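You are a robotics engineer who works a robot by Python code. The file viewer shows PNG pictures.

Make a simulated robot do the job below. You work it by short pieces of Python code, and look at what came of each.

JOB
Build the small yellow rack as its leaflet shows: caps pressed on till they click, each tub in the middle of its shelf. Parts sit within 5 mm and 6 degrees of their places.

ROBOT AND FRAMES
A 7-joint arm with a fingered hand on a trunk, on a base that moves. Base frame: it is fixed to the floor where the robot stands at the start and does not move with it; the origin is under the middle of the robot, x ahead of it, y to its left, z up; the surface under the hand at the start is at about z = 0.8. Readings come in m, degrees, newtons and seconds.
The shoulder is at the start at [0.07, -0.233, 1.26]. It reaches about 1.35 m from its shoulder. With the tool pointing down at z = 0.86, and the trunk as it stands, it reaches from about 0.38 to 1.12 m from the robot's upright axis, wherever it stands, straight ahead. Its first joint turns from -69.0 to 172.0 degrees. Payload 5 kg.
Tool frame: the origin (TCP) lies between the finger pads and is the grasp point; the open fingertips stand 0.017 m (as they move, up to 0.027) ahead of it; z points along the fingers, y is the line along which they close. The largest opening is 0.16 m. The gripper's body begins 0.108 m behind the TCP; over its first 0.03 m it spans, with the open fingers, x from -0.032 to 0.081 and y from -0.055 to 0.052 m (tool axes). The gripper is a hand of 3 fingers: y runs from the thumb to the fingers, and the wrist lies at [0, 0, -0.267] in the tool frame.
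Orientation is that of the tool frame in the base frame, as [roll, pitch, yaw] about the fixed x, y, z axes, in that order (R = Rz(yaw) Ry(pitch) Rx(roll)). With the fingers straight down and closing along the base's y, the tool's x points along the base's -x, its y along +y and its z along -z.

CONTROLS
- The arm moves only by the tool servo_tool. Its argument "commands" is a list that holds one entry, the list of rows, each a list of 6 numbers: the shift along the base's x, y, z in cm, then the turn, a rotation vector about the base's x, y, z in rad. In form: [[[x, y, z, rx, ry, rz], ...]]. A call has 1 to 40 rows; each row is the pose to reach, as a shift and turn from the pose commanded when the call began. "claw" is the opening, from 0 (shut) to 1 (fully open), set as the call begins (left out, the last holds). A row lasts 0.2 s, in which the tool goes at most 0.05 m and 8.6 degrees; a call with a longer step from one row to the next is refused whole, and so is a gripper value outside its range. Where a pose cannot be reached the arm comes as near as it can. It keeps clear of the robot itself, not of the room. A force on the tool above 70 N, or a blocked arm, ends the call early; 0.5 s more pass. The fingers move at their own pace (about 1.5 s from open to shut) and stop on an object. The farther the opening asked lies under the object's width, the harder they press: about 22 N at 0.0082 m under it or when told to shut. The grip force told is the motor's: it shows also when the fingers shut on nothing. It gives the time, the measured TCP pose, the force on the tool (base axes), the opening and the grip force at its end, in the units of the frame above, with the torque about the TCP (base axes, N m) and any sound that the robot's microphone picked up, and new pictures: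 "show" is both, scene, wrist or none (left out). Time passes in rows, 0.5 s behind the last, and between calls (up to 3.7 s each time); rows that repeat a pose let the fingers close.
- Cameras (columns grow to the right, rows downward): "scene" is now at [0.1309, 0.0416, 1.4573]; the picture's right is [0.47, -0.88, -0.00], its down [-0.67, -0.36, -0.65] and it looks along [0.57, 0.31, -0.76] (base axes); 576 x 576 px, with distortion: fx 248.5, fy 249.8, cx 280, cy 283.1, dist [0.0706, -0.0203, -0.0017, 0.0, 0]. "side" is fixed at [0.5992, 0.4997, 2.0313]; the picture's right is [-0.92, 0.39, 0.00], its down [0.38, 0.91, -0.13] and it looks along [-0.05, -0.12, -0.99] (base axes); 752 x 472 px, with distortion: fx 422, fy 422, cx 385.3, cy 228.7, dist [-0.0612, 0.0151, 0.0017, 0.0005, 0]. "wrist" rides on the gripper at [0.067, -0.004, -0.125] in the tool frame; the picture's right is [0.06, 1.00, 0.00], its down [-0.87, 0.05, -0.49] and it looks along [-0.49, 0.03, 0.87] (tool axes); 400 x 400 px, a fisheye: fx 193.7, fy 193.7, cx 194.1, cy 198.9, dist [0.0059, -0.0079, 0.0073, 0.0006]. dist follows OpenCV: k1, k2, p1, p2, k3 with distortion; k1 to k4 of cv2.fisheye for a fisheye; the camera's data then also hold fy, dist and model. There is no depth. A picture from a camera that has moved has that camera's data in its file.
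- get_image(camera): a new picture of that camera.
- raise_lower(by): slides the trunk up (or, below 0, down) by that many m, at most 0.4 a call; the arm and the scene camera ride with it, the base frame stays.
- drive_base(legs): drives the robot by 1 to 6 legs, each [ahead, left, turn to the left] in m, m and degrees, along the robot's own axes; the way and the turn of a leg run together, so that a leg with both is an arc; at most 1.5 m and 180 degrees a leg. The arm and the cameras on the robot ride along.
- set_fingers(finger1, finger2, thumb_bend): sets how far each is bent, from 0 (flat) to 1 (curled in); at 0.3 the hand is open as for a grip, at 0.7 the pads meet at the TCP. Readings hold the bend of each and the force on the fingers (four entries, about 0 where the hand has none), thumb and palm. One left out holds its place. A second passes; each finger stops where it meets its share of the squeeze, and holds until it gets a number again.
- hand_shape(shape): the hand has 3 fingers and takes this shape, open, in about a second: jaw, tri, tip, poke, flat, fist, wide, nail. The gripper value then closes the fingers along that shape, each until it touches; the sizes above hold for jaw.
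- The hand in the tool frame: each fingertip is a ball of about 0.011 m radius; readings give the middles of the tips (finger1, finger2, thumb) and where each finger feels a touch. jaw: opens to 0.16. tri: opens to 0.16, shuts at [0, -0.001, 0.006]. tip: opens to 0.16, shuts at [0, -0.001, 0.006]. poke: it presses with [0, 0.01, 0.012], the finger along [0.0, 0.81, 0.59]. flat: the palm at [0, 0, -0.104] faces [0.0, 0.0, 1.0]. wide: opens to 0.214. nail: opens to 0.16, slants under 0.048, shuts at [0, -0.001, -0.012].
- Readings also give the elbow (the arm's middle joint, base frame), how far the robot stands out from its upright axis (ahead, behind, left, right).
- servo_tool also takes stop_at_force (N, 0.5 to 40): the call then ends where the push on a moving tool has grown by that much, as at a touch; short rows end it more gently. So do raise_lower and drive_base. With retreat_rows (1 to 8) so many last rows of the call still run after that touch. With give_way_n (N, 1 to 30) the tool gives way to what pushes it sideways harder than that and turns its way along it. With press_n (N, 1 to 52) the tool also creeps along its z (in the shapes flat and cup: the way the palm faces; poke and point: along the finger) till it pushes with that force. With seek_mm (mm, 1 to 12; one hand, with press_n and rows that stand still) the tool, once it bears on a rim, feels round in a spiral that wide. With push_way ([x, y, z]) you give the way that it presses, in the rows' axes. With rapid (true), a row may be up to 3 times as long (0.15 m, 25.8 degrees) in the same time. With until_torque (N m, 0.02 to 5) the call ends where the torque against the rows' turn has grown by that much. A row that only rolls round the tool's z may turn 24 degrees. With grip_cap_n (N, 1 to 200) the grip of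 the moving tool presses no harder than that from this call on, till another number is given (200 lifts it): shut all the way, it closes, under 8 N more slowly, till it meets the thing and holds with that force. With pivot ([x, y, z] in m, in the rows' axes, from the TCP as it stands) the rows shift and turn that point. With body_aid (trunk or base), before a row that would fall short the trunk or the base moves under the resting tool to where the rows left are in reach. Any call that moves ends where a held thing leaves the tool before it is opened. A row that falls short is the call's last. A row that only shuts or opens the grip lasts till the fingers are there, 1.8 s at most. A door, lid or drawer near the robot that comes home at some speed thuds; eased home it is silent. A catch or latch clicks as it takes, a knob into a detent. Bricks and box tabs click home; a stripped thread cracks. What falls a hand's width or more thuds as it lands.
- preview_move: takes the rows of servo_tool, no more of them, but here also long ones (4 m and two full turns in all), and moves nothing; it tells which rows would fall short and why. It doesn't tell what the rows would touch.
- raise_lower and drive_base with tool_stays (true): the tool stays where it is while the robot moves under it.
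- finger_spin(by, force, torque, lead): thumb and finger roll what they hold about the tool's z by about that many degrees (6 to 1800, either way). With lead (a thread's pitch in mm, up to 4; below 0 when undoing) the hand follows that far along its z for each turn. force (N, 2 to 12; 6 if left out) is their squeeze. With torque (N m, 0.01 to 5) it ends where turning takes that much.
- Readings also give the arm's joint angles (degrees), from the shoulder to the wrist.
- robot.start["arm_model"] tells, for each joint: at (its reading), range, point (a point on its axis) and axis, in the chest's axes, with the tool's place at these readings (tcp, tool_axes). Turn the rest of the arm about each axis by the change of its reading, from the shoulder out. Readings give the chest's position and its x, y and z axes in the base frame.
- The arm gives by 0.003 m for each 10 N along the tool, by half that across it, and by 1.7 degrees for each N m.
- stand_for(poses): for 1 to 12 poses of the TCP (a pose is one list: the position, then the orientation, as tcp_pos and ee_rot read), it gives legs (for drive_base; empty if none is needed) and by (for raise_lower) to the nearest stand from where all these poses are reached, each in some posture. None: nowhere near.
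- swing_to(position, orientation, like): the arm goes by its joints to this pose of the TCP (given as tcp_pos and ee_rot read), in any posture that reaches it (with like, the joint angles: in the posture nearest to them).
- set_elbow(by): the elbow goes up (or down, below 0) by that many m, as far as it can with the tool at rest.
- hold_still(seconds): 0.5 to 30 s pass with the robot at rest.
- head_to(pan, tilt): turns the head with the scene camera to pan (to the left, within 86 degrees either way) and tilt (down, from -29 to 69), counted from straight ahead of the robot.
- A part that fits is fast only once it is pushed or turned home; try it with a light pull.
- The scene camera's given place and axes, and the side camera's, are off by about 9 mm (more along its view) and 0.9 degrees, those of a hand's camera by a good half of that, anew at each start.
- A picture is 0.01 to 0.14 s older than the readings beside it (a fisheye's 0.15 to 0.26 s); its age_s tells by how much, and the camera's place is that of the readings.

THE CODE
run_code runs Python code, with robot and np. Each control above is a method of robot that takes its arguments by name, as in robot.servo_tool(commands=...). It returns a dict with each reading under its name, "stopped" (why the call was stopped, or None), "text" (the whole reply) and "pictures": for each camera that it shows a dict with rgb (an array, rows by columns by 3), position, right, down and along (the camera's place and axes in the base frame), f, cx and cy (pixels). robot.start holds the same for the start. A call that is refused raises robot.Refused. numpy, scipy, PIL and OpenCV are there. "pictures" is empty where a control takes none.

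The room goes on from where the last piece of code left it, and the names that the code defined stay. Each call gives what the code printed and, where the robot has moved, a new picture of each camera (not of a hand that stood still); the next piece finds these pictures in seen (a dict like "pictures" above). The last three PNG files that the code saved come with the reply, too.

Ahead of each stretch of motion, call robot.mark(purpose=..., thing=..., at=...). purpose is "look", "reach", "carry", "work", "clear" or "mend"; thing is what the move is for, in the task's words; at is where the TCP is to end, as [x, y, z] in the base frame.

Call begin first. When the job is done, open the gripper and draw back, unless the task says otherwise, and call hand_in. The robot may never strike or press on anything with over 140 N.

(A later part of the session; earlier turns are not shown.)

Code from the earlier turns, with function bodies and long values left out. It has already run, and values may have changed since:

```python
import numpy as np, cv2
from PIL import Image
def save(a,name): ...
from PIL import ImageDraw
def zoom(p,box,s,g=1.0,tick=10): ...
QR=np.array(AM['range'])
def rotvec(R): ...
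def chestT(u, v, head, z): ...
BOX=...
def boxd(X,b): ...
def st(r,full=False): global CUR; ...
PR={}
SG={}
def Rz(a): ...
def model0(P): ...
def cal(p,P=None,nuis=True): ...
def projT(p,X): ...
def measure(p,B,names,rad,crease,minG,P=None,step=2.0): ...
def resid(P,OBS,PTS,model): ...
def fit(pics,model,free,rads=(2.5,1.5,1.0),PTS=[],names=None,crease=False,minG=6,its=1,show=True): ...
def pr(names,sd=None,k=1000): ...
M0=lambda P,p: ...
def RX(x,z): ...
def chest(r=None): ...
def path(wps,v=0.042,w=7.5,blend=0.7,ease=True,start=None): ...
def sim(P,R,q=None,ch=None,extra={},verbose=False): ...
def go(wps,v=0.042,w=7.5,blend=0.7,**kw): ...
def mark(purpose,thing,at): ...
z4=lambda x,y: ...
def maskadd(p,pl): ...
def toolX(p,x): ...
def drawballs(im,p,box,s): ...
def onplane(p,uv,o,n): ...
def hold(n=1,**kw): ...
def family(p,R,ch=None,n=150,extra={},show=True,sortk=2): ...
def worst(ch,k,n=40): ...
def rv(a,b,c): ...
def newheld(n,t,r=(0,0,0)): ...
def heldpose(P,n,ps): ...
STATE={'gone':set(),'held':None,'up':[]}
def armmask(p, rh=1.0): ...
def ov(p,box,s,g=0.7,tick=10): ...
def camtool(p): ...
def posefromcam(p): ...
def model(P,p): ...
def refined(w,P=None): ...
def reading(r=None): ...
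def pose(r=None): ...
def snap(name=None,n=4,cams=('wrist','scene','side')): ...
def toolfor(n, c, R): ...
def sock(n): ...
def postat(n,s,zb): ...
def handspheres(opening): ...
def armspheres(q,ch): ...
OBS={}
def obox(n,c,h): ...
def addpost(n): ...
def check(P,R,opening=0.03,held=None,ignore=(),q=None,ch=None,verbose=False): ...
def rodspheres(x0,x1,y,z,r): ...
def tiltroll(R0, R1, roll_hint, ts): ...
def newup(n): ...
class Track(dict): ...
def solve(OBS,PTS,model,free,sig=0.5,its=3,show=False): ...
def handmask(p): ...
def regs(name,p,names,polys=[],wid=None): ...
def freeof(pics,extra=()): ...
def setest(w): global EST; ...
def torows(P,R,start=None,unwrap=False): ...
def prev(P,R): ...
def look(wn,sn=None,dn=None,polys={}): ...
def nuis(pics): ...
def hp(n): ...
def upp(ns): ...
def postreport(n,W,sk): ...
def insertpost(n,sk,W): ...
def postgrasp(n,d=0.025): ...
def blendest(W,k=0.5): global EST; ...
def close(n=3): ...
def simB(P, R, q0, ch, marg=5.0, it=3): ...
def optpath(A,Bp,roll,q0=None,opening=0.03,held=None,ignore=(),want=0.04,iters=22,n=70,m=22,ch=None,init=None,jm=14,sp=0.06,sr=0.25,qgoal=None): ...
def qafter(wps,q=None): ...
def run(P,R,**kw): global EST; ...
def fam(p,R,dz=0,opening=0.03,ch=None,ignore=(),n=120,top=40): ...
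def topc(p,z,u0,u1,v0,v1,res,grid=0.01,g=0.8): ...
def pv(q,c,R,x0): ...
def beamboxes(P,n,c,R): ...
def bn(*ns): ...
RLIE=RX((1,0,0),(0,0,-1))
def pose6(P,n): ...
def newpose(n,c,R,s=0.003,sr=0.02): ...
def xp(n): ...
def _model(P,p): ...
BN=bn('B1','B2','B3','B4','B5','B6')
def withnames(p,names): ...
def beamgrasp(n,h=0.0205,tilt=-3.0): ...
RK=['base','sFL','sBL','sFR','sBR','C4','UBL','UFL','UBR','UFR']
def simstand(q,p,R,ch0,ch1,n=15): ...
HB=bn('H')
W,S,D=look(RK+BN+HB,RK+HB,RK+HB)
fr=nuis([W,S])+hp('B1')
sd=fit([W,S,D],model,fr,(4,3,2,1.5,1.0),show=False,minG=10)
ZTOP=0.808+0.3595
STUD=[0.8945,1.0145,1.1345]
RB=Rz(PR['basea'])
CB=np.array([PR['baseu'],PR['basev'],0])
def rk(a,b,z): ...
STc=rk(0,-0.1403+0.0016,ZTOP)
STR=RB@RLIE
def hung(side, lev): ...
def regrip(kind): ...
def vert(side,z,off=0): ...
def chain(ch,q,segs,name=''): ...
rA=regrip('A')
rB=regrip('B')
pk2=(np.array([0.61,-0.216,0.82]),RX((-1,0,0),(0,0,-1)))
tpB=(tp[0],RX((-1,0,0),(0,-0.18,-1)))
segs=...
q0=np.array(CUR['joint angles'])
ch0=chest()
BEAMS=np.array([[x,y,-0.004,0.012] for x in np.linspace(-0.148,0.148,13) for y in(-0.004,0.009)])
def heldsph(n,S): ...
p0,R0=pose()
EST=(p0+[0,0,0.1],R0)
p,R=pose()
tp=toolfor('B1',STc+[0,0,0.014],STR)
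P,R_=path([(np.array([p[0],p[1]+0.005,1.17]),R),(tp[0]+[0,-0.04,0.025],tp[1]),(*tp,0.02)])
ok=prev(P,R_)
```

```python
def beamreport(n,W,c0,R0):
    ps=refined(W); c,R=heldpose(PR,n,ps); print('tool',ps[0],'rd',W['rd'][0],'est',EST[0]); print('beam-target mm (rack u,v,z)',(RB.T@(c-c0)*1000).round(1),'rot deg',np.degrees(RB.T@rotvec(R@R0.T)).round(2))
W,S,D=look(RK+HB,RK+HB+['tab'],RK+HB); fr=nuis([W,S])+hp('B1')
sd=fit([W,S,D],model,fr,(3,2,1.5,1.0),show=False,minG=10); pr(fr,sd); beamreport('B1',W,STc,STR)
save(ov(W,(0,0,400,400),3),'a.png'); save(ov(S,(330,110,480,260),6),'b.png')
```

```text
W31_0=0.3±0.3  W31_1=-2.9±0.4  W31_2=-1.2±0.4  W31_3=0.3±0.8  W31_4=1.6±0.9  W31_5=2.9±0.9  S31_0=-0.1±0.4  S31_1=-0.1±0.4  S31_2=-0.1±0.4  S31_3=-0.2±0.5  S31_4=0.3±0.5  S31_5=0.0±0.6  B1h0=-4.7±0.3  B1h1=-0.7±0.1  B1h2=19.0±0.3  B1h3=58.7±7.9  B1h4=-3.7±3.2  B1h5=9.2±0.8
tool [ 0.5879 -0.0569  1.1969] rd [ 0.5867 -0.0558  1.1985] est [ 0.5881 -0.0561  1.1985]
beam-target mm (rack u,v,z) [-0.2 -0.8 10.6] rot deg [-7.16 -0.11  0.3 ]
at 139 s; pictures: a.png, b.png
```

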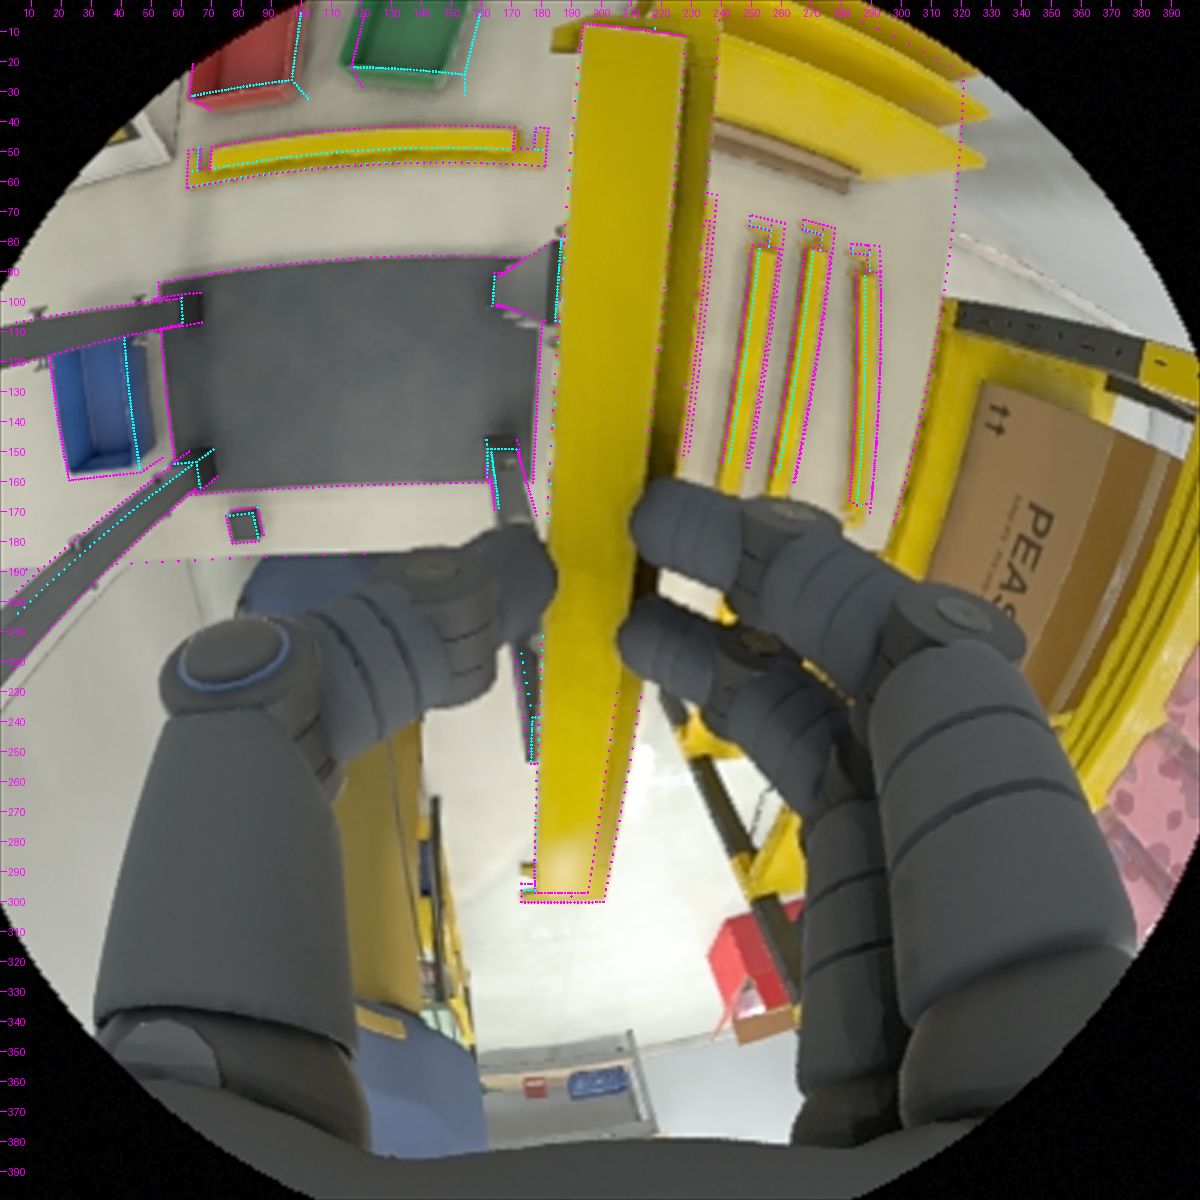

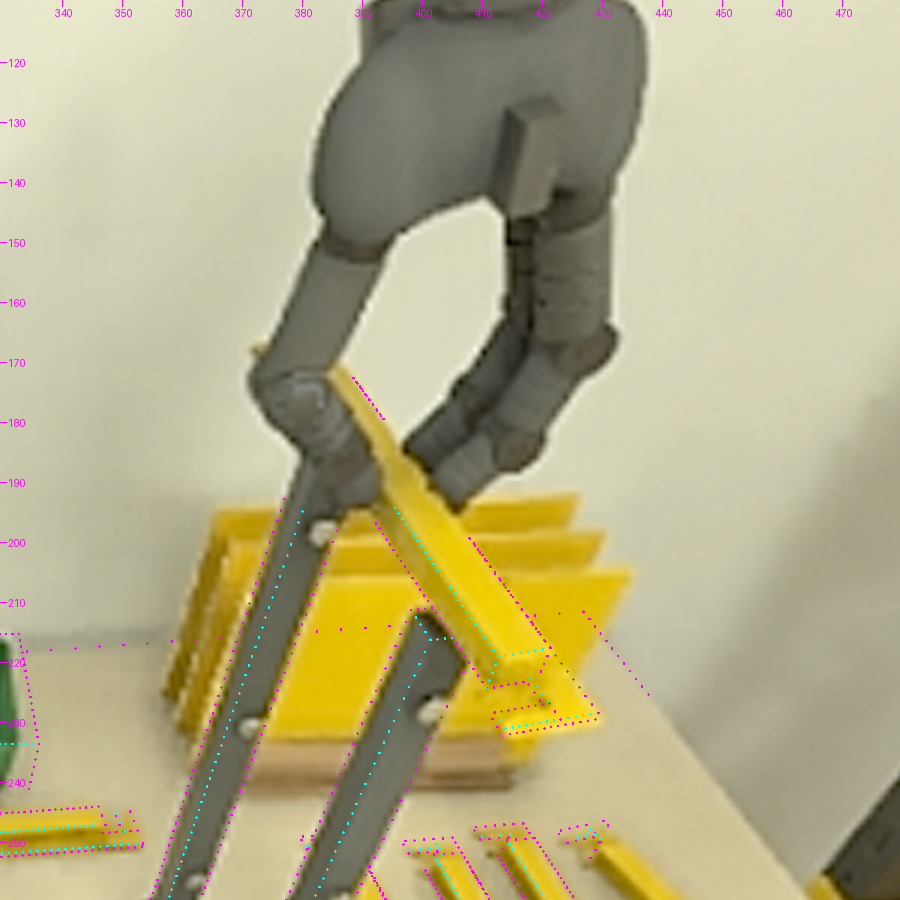

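```python
def setdown(n,W,c0,R0,above=0.005,below=0.004,F=2):
    blendest(W,0.8); a=toolfor(n,c0+[0,0,above],R0); b=toolfor(n,c0-[0,0,below],R0)
    r=go([a],v=0.01); r=go([b],v=0.002,blend=0,stop_at_force=F)
    c,R=heldpose(PR,n,reading()); print('  rest offset',((c-c0)*1000).round(1),r.get('touch')); return r
r=setdown('B1',W,STc,STR)
```

```text
t 140.4 tcpT [ 0.5864 -0.0595  1.1925] rot [176.7, -0.2, 22.0] F [-0.6 -0.8 -2. ] M [ 0.03 -0.    0.03] w 0.0155 g 22.3 q [-2.5, 130.6, -8.1, 119.5, -61.9, 27.3, -121.8] chz 1.3596 stopped None
t 141.8 tcpT [ 0.5853 -0.0593  1.1869] rot [176.7, -0.2, 22.0] F [0.4 0.5 0.4] M [-0.02 -0.   -0.02] w 0.0156 g 21.7 q [-2.7, 130.3, -8.2, 119.7, -61.8, 26.9, -121.7] chz 1.3596 stopped stopped in row 5: the force on the tool changed by as much as was asked; the commanded pose now lies on the row's line, as far along as the tool got
  rest offset [-2.9 -0.9  0.3] [[0.0146, 0.0104, 0.0057], [-0.0151, 0.0101, 0.0071], [-0.0001, -0.0097, 0.0051]]
at 142 s; pictures: scene, wrist, side
```

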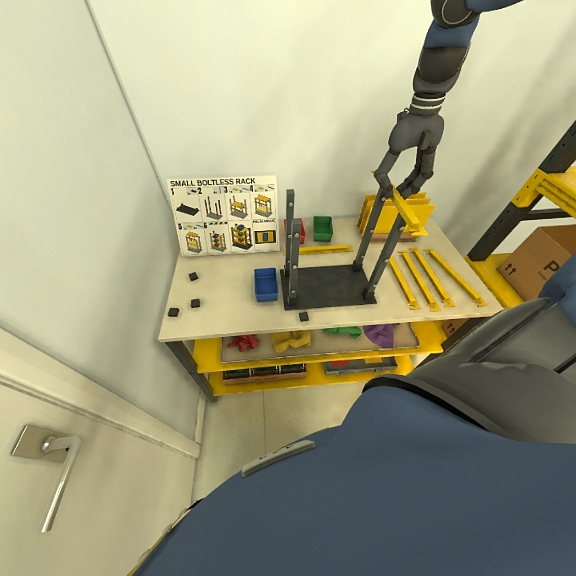

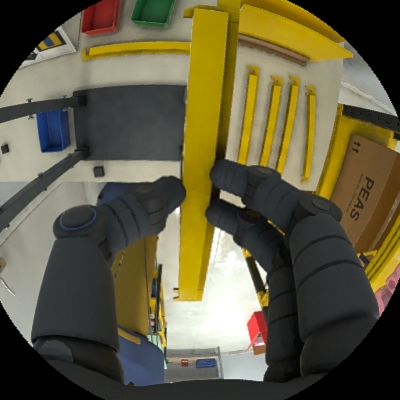

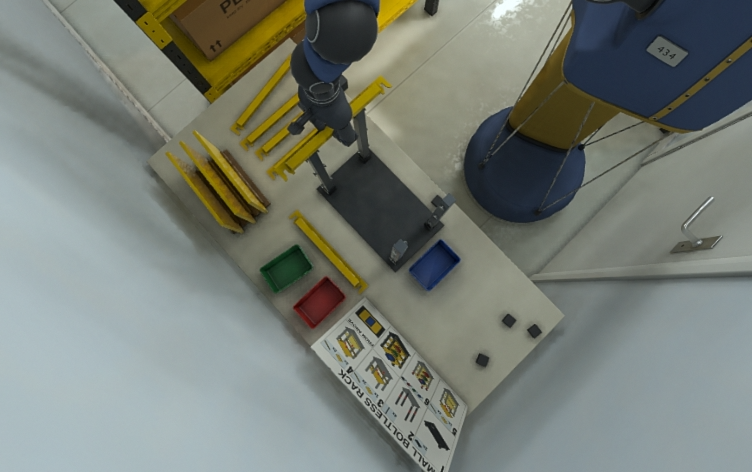

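```python
def openrun(P,R_,claw):
    p,R=pose()
    if len(P)<40: return run(np.vstack([p[None],P]),np.concatenate([R[None],R_]),claw=claw)
    hold(1,claw=claw); return run(P,R_)
def toregrip(kind,roll,do=True):
    p,R=pose(); g,Rg=regrip(kind); obox('onTop',STc+[0,-0.002,0.0075],(0.155,0.018,0.0075))
    pre=[(p+[0,0,0.03],R,0.025)]; h=g-Rg[:,2]*0.05
    mid=optpath(pre[0][:2],(h,Rg),roll,qafter(pre),0.04,iters=20,n=70,m=16,want=0.02,init=[[0,-0.02,0.02,0,0,0],[0,-0.03,0.03,0,0,0],[0,-0.02,0.01,0,0,0]],sp=0.025,sr=0.15)
    P,R_=path(pre+mid,w=8.2); check(P[1:],R_[1:],0.04); ok=prev(P,R_); OBS.pop('onTop')
    if ok and do: mark('reach','beam',g); return openrun(P,R_,0.25)
c,R=heldpose(PR,'B1',pose()); 
r=toregrip('A',0)
if r: STATE['held']=None; STATE['set']=['B1']; newpose('B1',STc,STR,(0.004,0.004,0.001),(0.005,0.005,0.03))
```

```text
opt cost 0.97
rows 14 ik True margin (16, 2) qend [  94.  110. -111.   97.   -1.   78. -109.] elbow [ 0.1  -0.46  1.33]
   [(('hand', 'onTop'), (0.013, 0)), (('hand', 'UFR'), (0.04, 10)), (('hand', 'UBR'), (0.04, 13))]
every row is in reach
t 146.6 tcpT [ 0.5855 -0.1116  1.1743] rot [-89.8, 0.0, 21.2] F [0.2 0.2 0. ] M [ 0.01  0.01 -0.02] w 0.0406 g 0.1 q [85.0, 109.1, -108.1, 97.5, 17.0, 77.5, -96.2] chz 1.3548 stopped None
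at 147 s; pictures: scene, wrist, side
```

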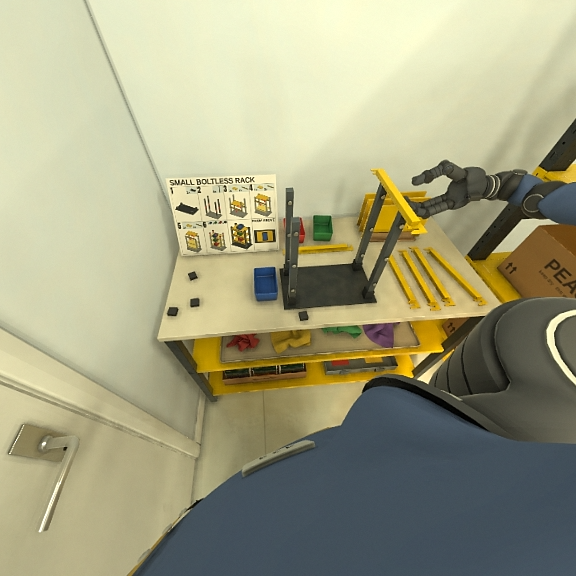

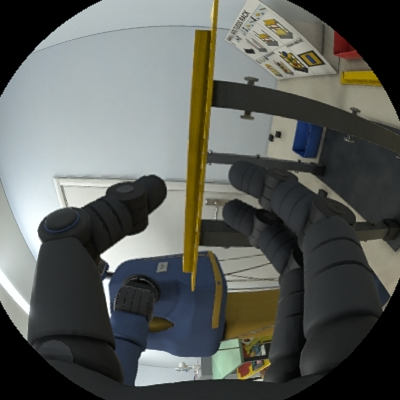

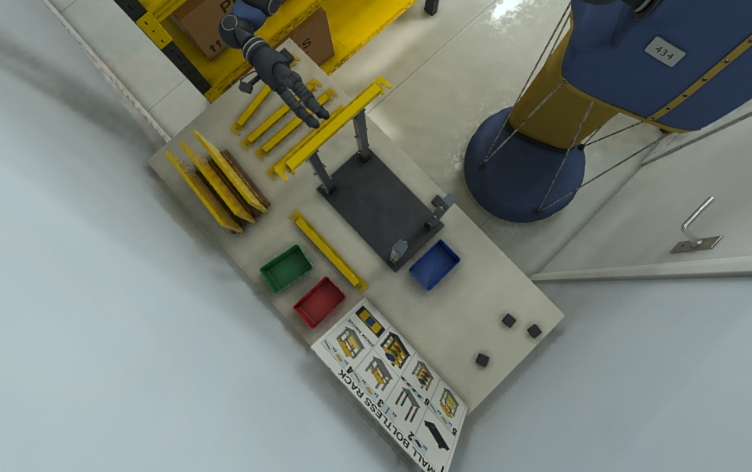

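```python
W,S,D=look(RK+bn('B1'),RK+bn('B1')+['tab'],RK+bn('B1')); fr=nuis([W,S])+xp('B1')
sd=fit([W,S,D],model,fr,(4,3,2,1.5,1.0),show=False,minG=10); pr(fr,sd); print(STc,refined(W)[0],reading()[0],EST[0])
save(ov(W,(0,0,400,400),3),'a.png'); save(ov(S,(330,110,480,260),6),'b.png')
```

```text
W32_0=-0.6±0.5  W32_1=-0.6±0.2  W32_2=-1.5±0.3  W32_3=2.0±0.9  W32_4=0.7±1.0  W32_5=3.3±0.8  S32_0=-0.1±0.4  S32_1=0.0±0.4  S32_2=0.1±0.3  S32_3=-0.1±0.5  S32_4=0.4±0.4  S32_5=0.5±0.6  B1x0=581.3±0.3  B1x1=-59.3±0.2  B1x2=1167.1±0.4  B1x3=-0.0±4.4  B1x4=1.8±1.0  B1x5=0.9±1.8
[ 0.5836 -0.0589  1.1675] [ 0.5867 -0.1117  1.1746] [ 0.5855 -0.1116  1.1743] [ 0.5841 -0.1139  1.175 ]
at 147 s; pictures: a.png, b.png
```

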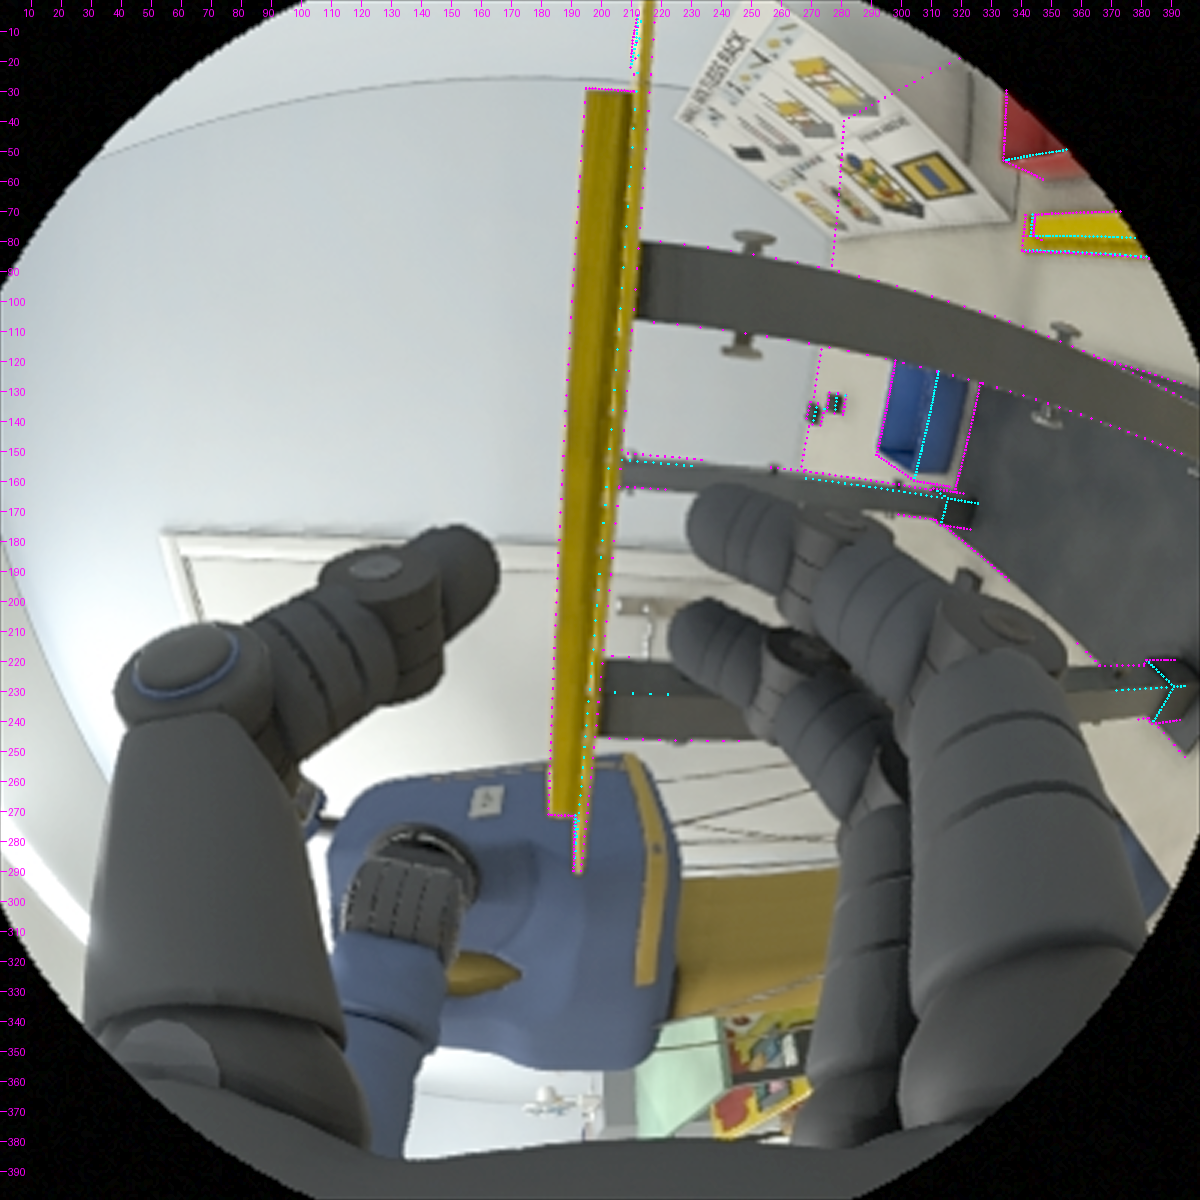

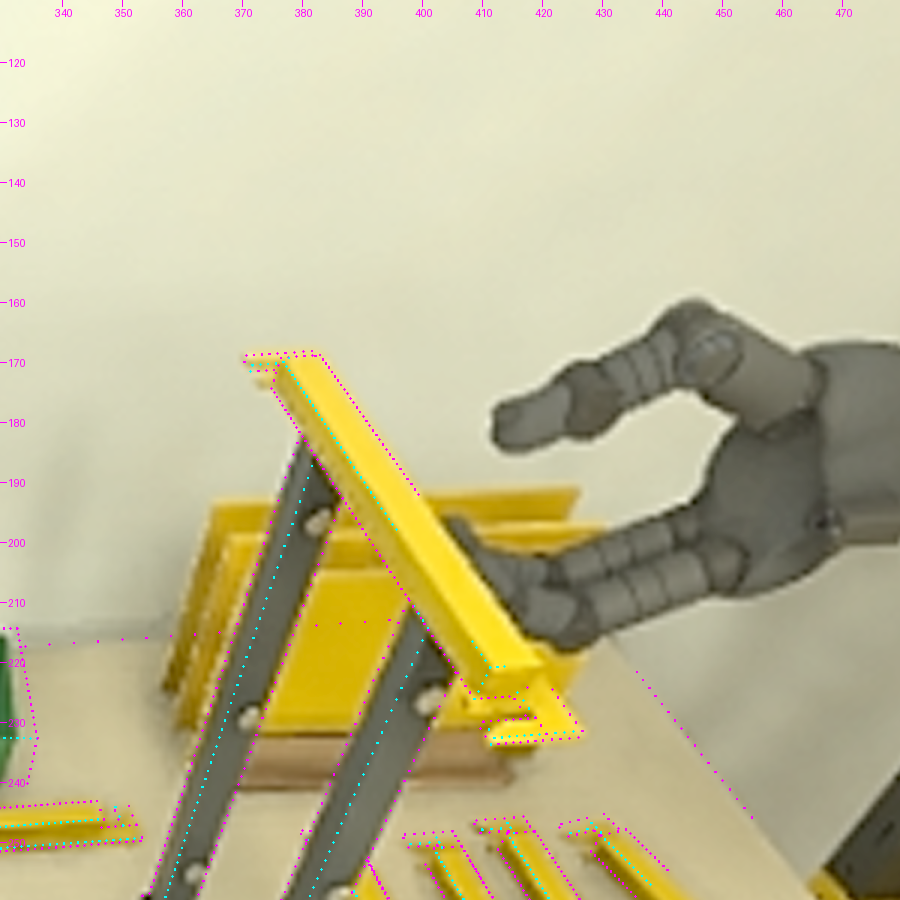

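```python
HREF={}
def heldrot(P,n): return rv(*[P[f'{n}h{i}'] for i in (3,4,5)])@HREF.get(n,np.eye(3))
def heldpose(P,n,ps):
    o,R=ps; return o+R@np.array([P[f'{n}h{i}'] for i in range(3)]),R@heldrot(P,n)
def toolfor(n,c,R):
    Rt=R@heldrot(PR,n).T; return c-Rt@np.array([PR[f'{n}h{i}'] for i in range(3)]),Rt
def heldsph(n,S): return np.c_[np.array([PR[f'{n}h{i}'] for i in range(3)])+S[:,:3]@heldrot(PR,n).T,S[:,3]]
def doregrip(n,kind,W):
    blendest(W,0.8); c,R=pose6(PR,n)
    Rg=np.array([R[:,0],R[:,2],-R[:,1]]).T if kind=='A' else np.array([-R[:,0],-R[:,2],-R[:,1]]).T
    g=c+R@[0,0.006,-0.0075]
    mark('reach','beam',g); r=go([(g-Rg[:,2]*0.008,Rg,0.02),(g,Rg,0.01)],claw=0.21); r=close(1)
    STATE['set'].remove(n); STATE['held']=n; HREF[n]=Rg.T@R; newheld(n,Rg.T@(c-g)); SG[n+'h3']=(0,0.1)
    return g,Rg
def tohang(n,side,lev,roll,do=True,off=0.009):
    p,R=pose(); c,Rb=hung(side,lev); out=Rb[:,2]; HS_=heldsph(n,BEAMS)
    hi=toolfor(n,np.r_[(c+out*0.026)[:2],1.20],Rb); lo=toolfor(n,c+out*off+[0,0,0.03],Rb)
    pre=[(p+[0,0,0.025],R,0.02)]
    mid=optpath(pre[0][:2],hi,roll,qafter(pre),0.015,HS_,iters=25,n=70,m=18,want=0.03,init=[[0,0,0.03,0,0,0],[0,0,0.04,0,0,0],[side*0.01,0,0.03,0,0,0]],sp=0.035,sr=0.2)
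    wps=pre+mid+([(lo[0]+out*(0.026-off)+[0,0,0.03],lo[1])] if lev<2 else [])+[(*lo,0.02)]
    P,R_=path(wps,w=8.2); check(P[1:],R_[1:],0.015,HS_); ok=prev(P,R_)
    if ok and do: mark('carry','beam',toolfor(n,c,Rb)[0]); return run(P,R_)
    return P,R_
g,Rg=doregrip('B1','A',W)
P,R_=tohang('B1',-1,0,90,do=False)
```

```text
t 147.9 tcpT [ 0.5794 -0.0674  1.1753] rot [-89.8, 0.1, 21.2] F [ 0.   0.9 -0.3] M [0.01 0.01 0.02] w 0.0331 g 0.1 q [81.7, 108.5, -105.9, 102.3, 16.3, 72.4, -98.0] chz 1.3548 stopped None
t 149.4 tcpT [ 0.5794 -0.0672  1.1754] rot [-89.8, 0.1, 21.2] F [ 0.7  0.7 -0.3] M [-0.    0.04  0.  ] w 0.0133 g 22.1 q [81.7, 108.5, -105.9, 102.3, 16.3, 72.3, -98.0] chz 1.3548 stopped None
   mean force [0.15, 0.0, -0.02]
  touch [[0.0149, 0.0076, 0.0066], [-0.0148, 0.0072, 0.0043], [0.0001, -0.0086, 0.0035]] [8.9, 8.6, 0.1, 0.0, 17.3, 0.0]
opt cost 1.50
rows 25 ik True margin (8, 4) qend [-40. 121.  13. 131. -52.  -2. -10.] elbow [ 0.41 -0.24  1.55]
   [(('held', 'UFL'), (-0.011, 24)), (('held', 'UFR'), (-0.011, 24)), (('held', 'UBR'), (0.009, 0)), (('hand', 'UFR'), (0.023, 1)), (('hand', 'UBR'), (0.027, 0)), (('held', 'sFL'), (0.058, 24)), (('held', 'sFR'), (0.058, 24))]
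every row is in reach
at 149 s; pictures: scene, wrist, side
```

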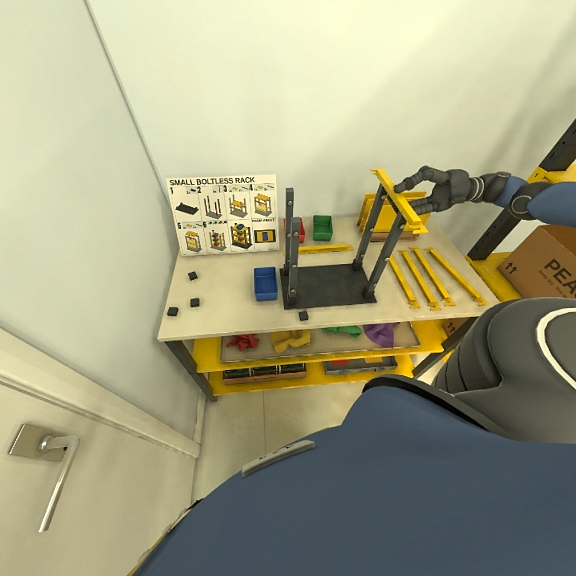

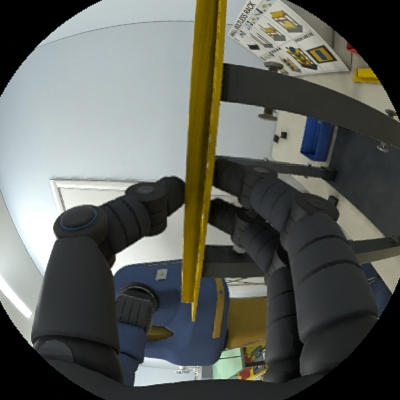

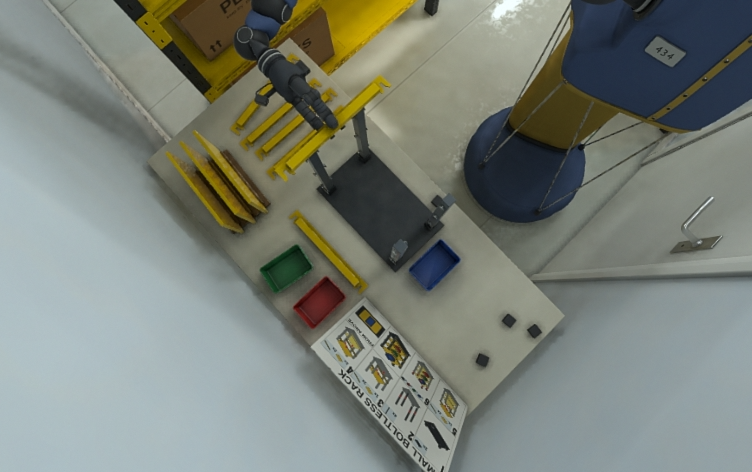

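```python
mark('carry','beam',toolfor('B1',*hung(-1,0))[0]); r=run(P,R_); print(r.get('touch'))
```

```text
t 155.2 tcpT [0.4946 0.0781 0.9296] rot [-179.8, 0.1, -68.5] F [ 0.   0.1 -1.4] M [0.   0.03 0.05] w 0.013 g 21.9 q [-37.7, 121.6, 9.5, 132.3, -50.1, -1.9, -10.7] chz 1.3538 stopped None
[[0.0151, 0.0074, 0.0063], [-0.0149, 0.0071, 0.005], [-0.0004, -0.0077, 0.004]]
at 155 s; pictures: scene, wrist, side
```

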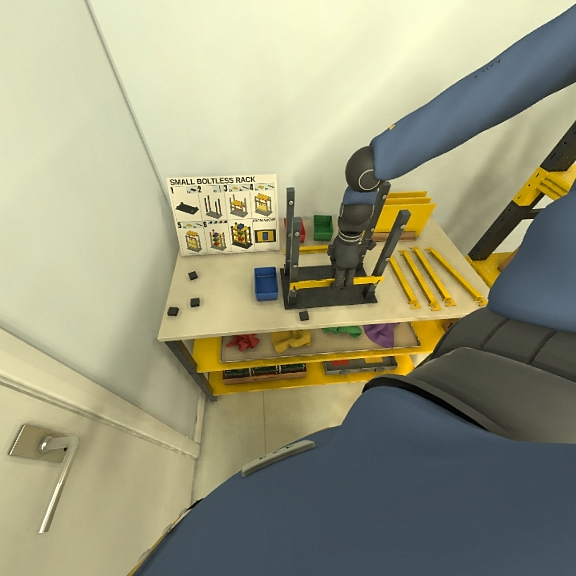

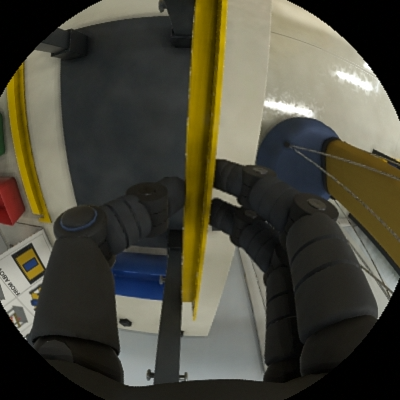

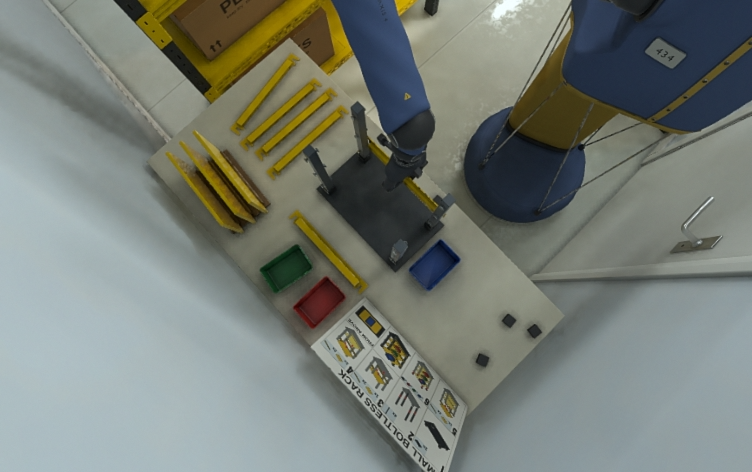

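```python
def drawstuds(im,p,box,s):
    q=cal(p); B=model(PR,p); im=Image.fromarray(im); d=ImageDraw.Draw(im); t=np.linspace(0,6.28,20)[:,None]
    for n in('UFL','UBL','UFR','UBR'):
        c,R,h=B[n]
        for z in STUD:
            for sg in(-1,1):
                X=c+R[:,2]*(z-0.808-h[2])+R[:,0]*sg*0.017+0.006*(R[:,1]*np.cos(t)+R[:,2]*np.sin(t))
                for x,y in (projT(q,X)-np.array(box[:2])+0.5)*s-0.5: d.ellipse((x-0.8,y-0.8,x+0.8,y+0.8),fill=(0,255,0))
    return np.array(im)
def ovs(p,box,s,g=0.7): return drawstuds(ov(p,box,s,g),p,box,s)
W,S,D=look(RK+HB,RK+HB+['tab'],RK+HB); fr=nuis([W,S])+hp('B1')
sd=fit([W,S,D],model,fr,(4,3,2,1.5,1.0),show=False,minG=10); pr(fr,sd); beamreport('B1',W,*hung(-1,0))
save(ovs(W,(0,0,400,400),3),'a.png'); save(np.hstack([ovs(W,(140,250,230,350),9),ovs(W,(170,0,260,100),9)]),'b.png'); save(ovs(S,(270,240,400,320),10),'c.png')
```

```text
W33_0=-0.4±0.2  W33_1=-1.1±0.5  W33_2=-0.8±0.3  W33_3=0.6±1.2  W33_4=0.9±1.1  W33_5=2.2±0.9  S33_0=-0.0±0.4  S33_1=-0.1±0.4  S33_2=0.0±0.4  S33_3=-0.1±0.5  S33_4=-0.0±0.5  S33_5=0.1±0.7  B1h0=0.0±1.1  B1h1=7.3±0.1  B1h2=6.0±0.6  B1h3=58.4±5.3  B1h4=-4.5±4.0  B1h5=-6.0±0.7
tool [0.4958 0.0772 0.9294] rd [0.4946 0.0781 0.9296] est [0.4959 0.079  0.9275]
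beam-target mm (rack u,v,z) [-8.9 -1.8 31.9] rot deg [ 0.36 -3.31  0.4 ]
at 155 s; pictures: a.png, b.png, c.png
```

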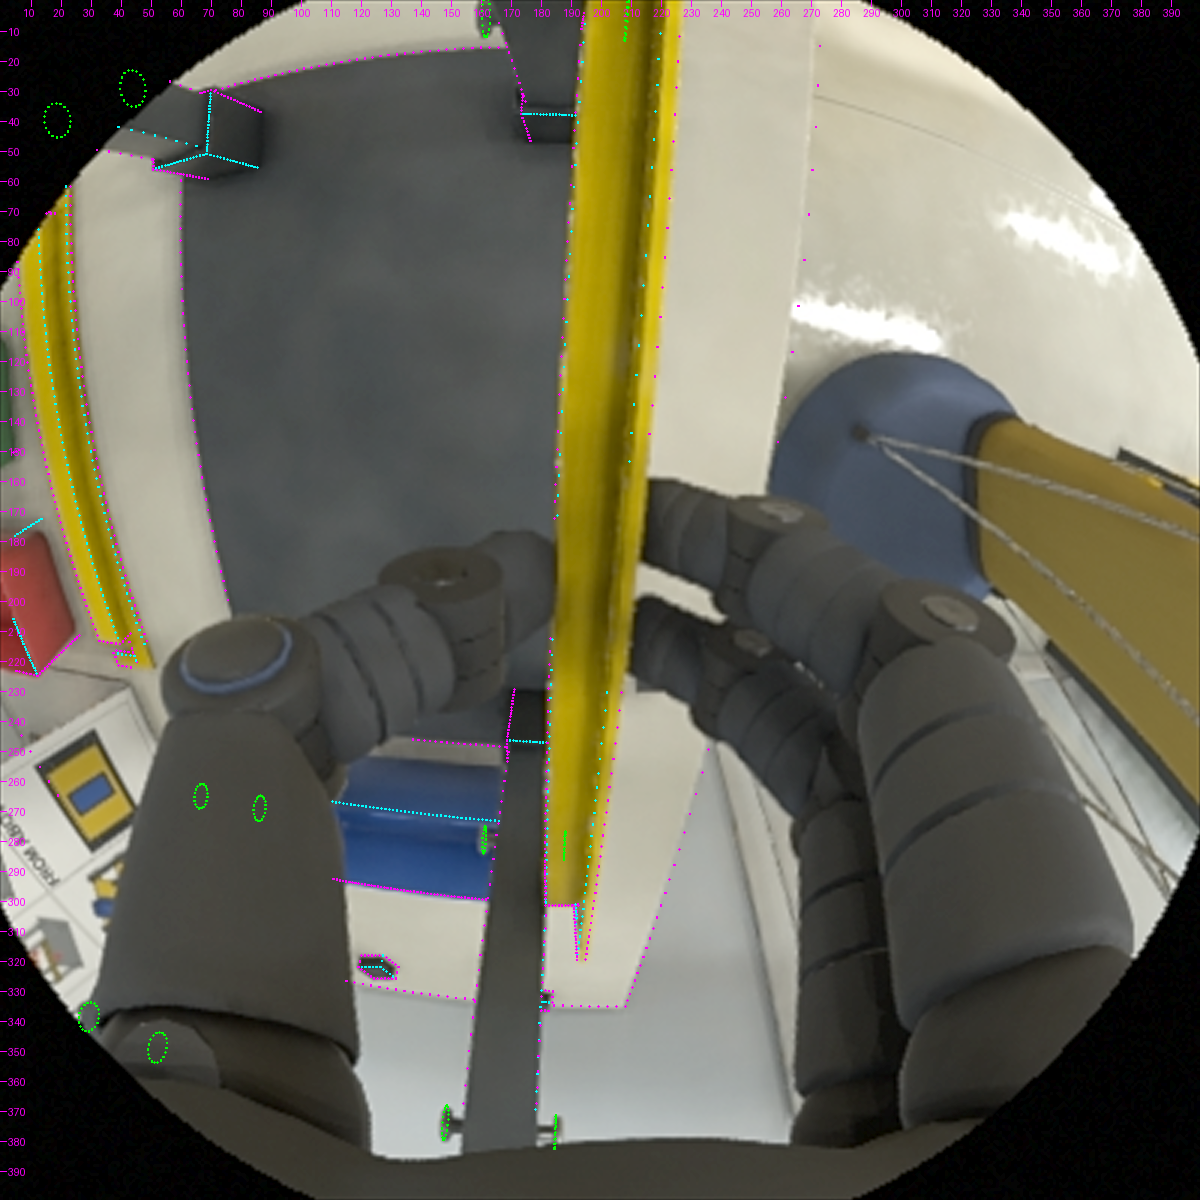

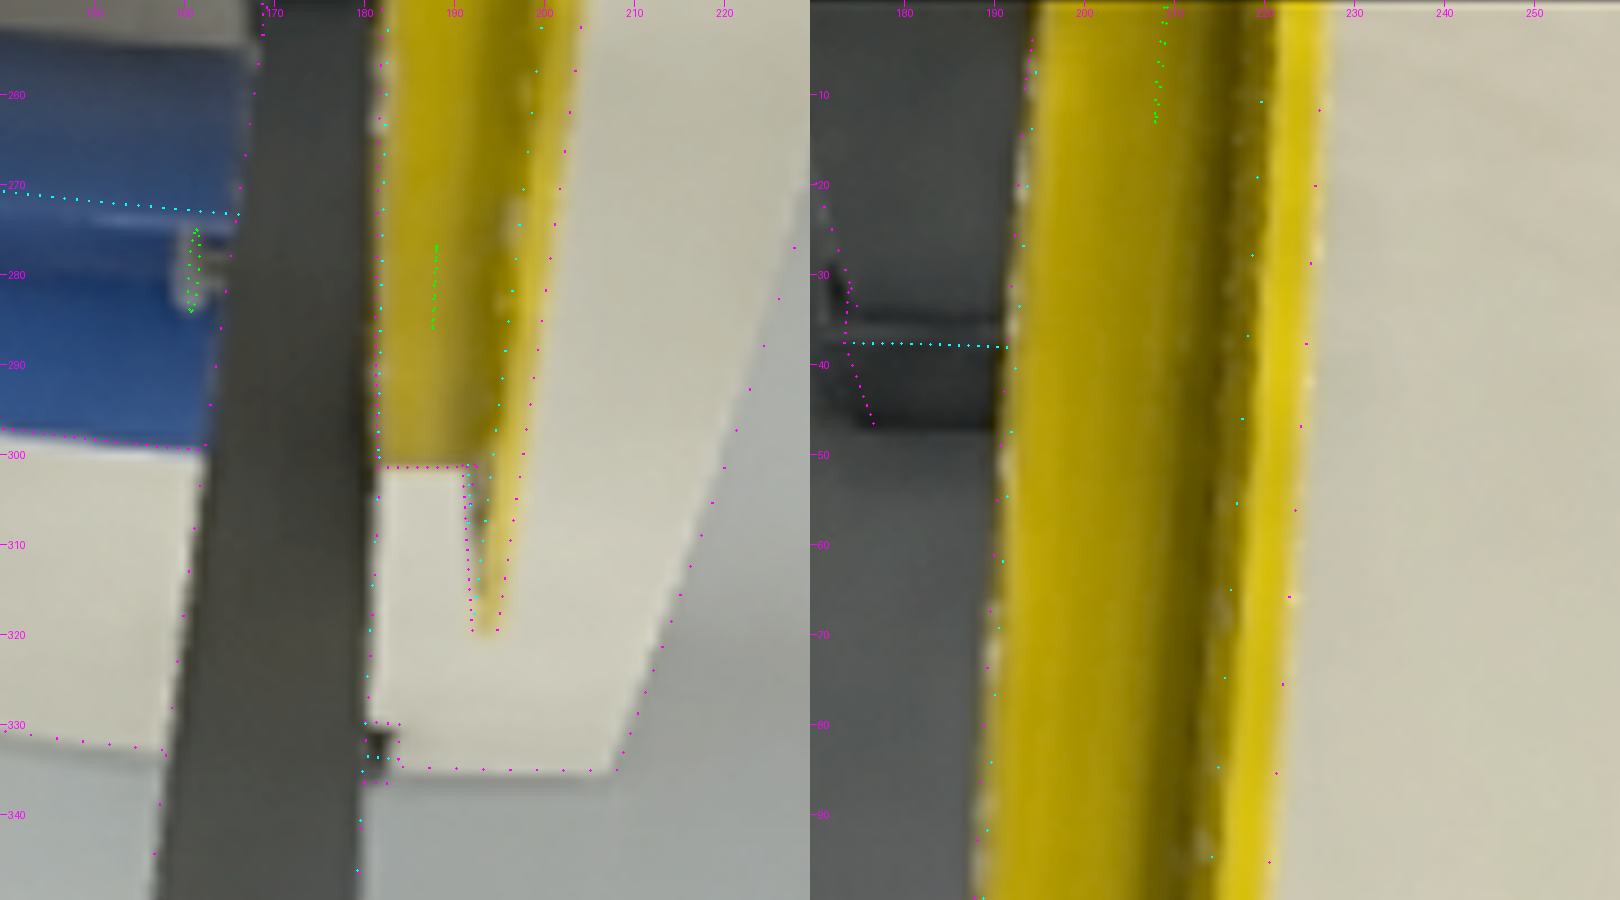

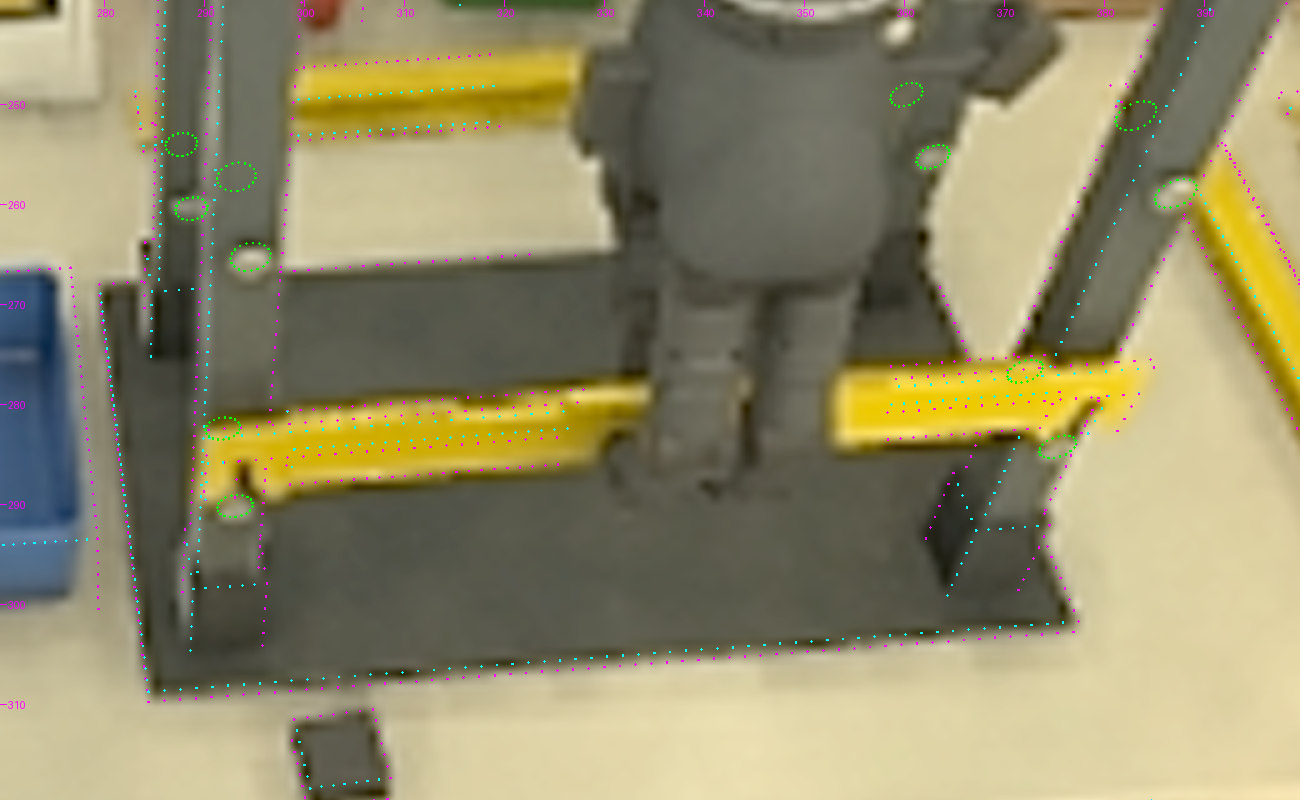

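```python
def hang(n,side,lev,W,inset=0.0004,F=5):
    setest(W); c,Rb=hung(side,lev); out=Rb[:,2]
    a=toolfor(n,c+out*0.003+[0,0,0.028],Rb); b=toolfor(n,c-out*inset+[0,0,0.026],Rb); d=toolfor(n,c-out*inset-[0,0,0.005],Rb)
    mark('carry','beam',d[0]+[0,0,0.005])
    r=go([(*a,0.005),(*b,0.003)])
    r=go([d],v=0.003,blend=0,stop_at_force=F)
    cc,R=heldpose(PR,n,reading()); print('  rest offset',(RB.T@(cc-c)*1000).round(1),r.get('touch')); return r
r=hang('B1',-1,0,W)
```

```text
t 157.0 tcpT [0.5033 0.0808 0.9232] rot [177.0, -0.6, -68.9] F [ 0.6 -0.1 -1. ] M [ 0.02 -0.02  0.01] w 0.013 g 21.9 q [-40.5, 123.3, 11.1, 129.1, -49.7, 2.5, -10.9] chz 1.3538 stopped None
t 159.5 tcpT [0.5047 0.08   0.8985] rot [177.0, -0.6, -68.9] F [ 0.5 -2.3 -1. ] M [-0.01  0.   -0.01] w 0.0132 g 21.6 q [-44.0, 123.5, 11.6, 128.2, -48.0, 0.7, -11.2] chz 1.3537 stopped stopped in row 10: the force on the tool changed by as much as was asked; the commanded pose now lies on the row's line, as far along as the tool got
  rest offset [-0.3  0.8  1.4] [[0.0154, 0.0072, 0.006], [-0.0153, 0.008, 0.0049], [0.0, -0.0101, 0.0046]]
at 160 s; pictures: scene, wrist, side
```

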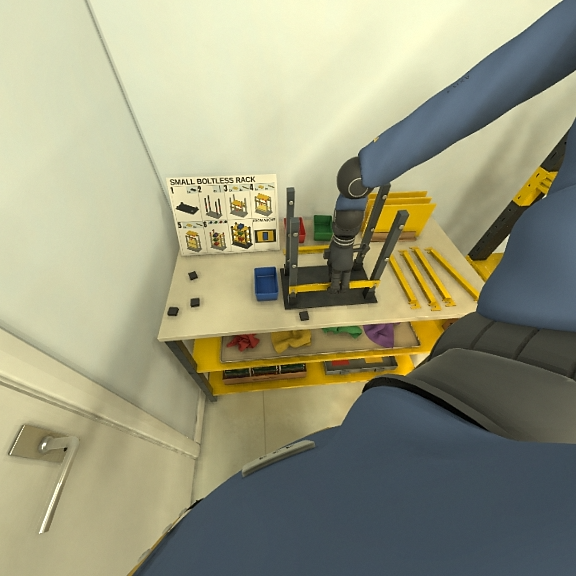

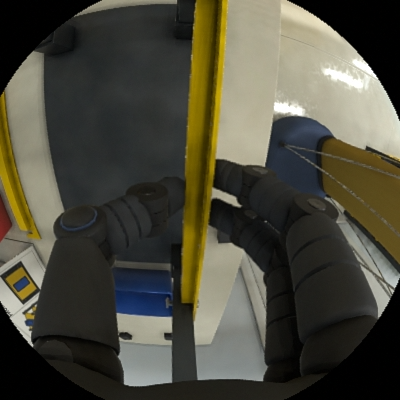

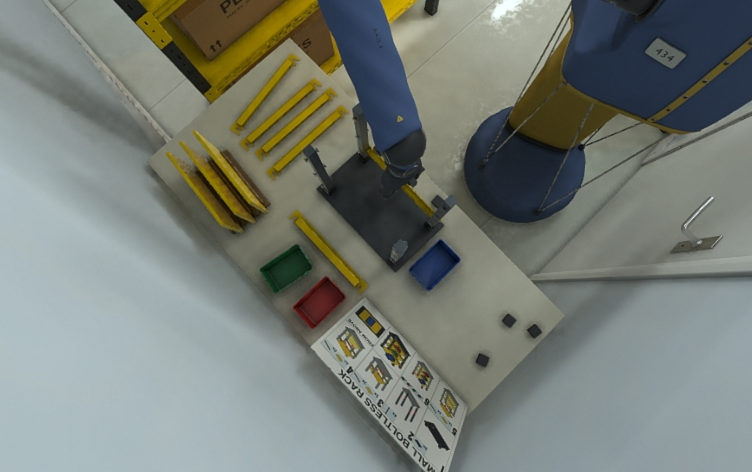

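```python
W,S,D=look(RK+HB,RK+HB+['tab'],RK+HB); fr=nuis([W,S])+hp('B1')
sd=fit([W,S,D],model,fr,(3,2,1.5,1.0),show=False,minG=10); pr(fr,sd); beamreport('B1',W,*hung(-1,0))
save(np.hstack([ovs(W,(150,260,230,350),9),zoom(W,(150,260,230,350),9,0.7)]),'b.png'); save(np.vstack([ovs(S,(275,265,390,315),12),zoom(S,(275,265,390,315),12,0.8)]),'c.png')
```

```text
W34_0=-1.2±0.3  W34_1=-1.3±0.4  W34_2=-0.4±0.2  W34_3=0.0±1.2  W34_4=0.6±1.2  W34_5=3.7±0.9  S34_0=0.4±0.4  S34_1=0.0±0.4  S34_2=-0.6±0.4  S34_3=0.1±0.5  S34_4=0.5±0.5  S34_5=1.3±0.7  B1h0=-3.0±1.2  B1h1=7.2±0.1  B1h2=7.3±0.6  B1h3=57.7±5.5  B1h4=-11.2±4.3  B1h5=-1.5±0.8
tool [0.5056 0.0806 0.8989] rd [0.5047 0.08   0.8985] est [0.5047 0.08   0.8985]
beam-target mm (rack u,v,z) [0.6 4.5 0.5] rot deg [ 0.01 -0.03 -0.31]
at 160 s; pictures: b.png, c.png
```

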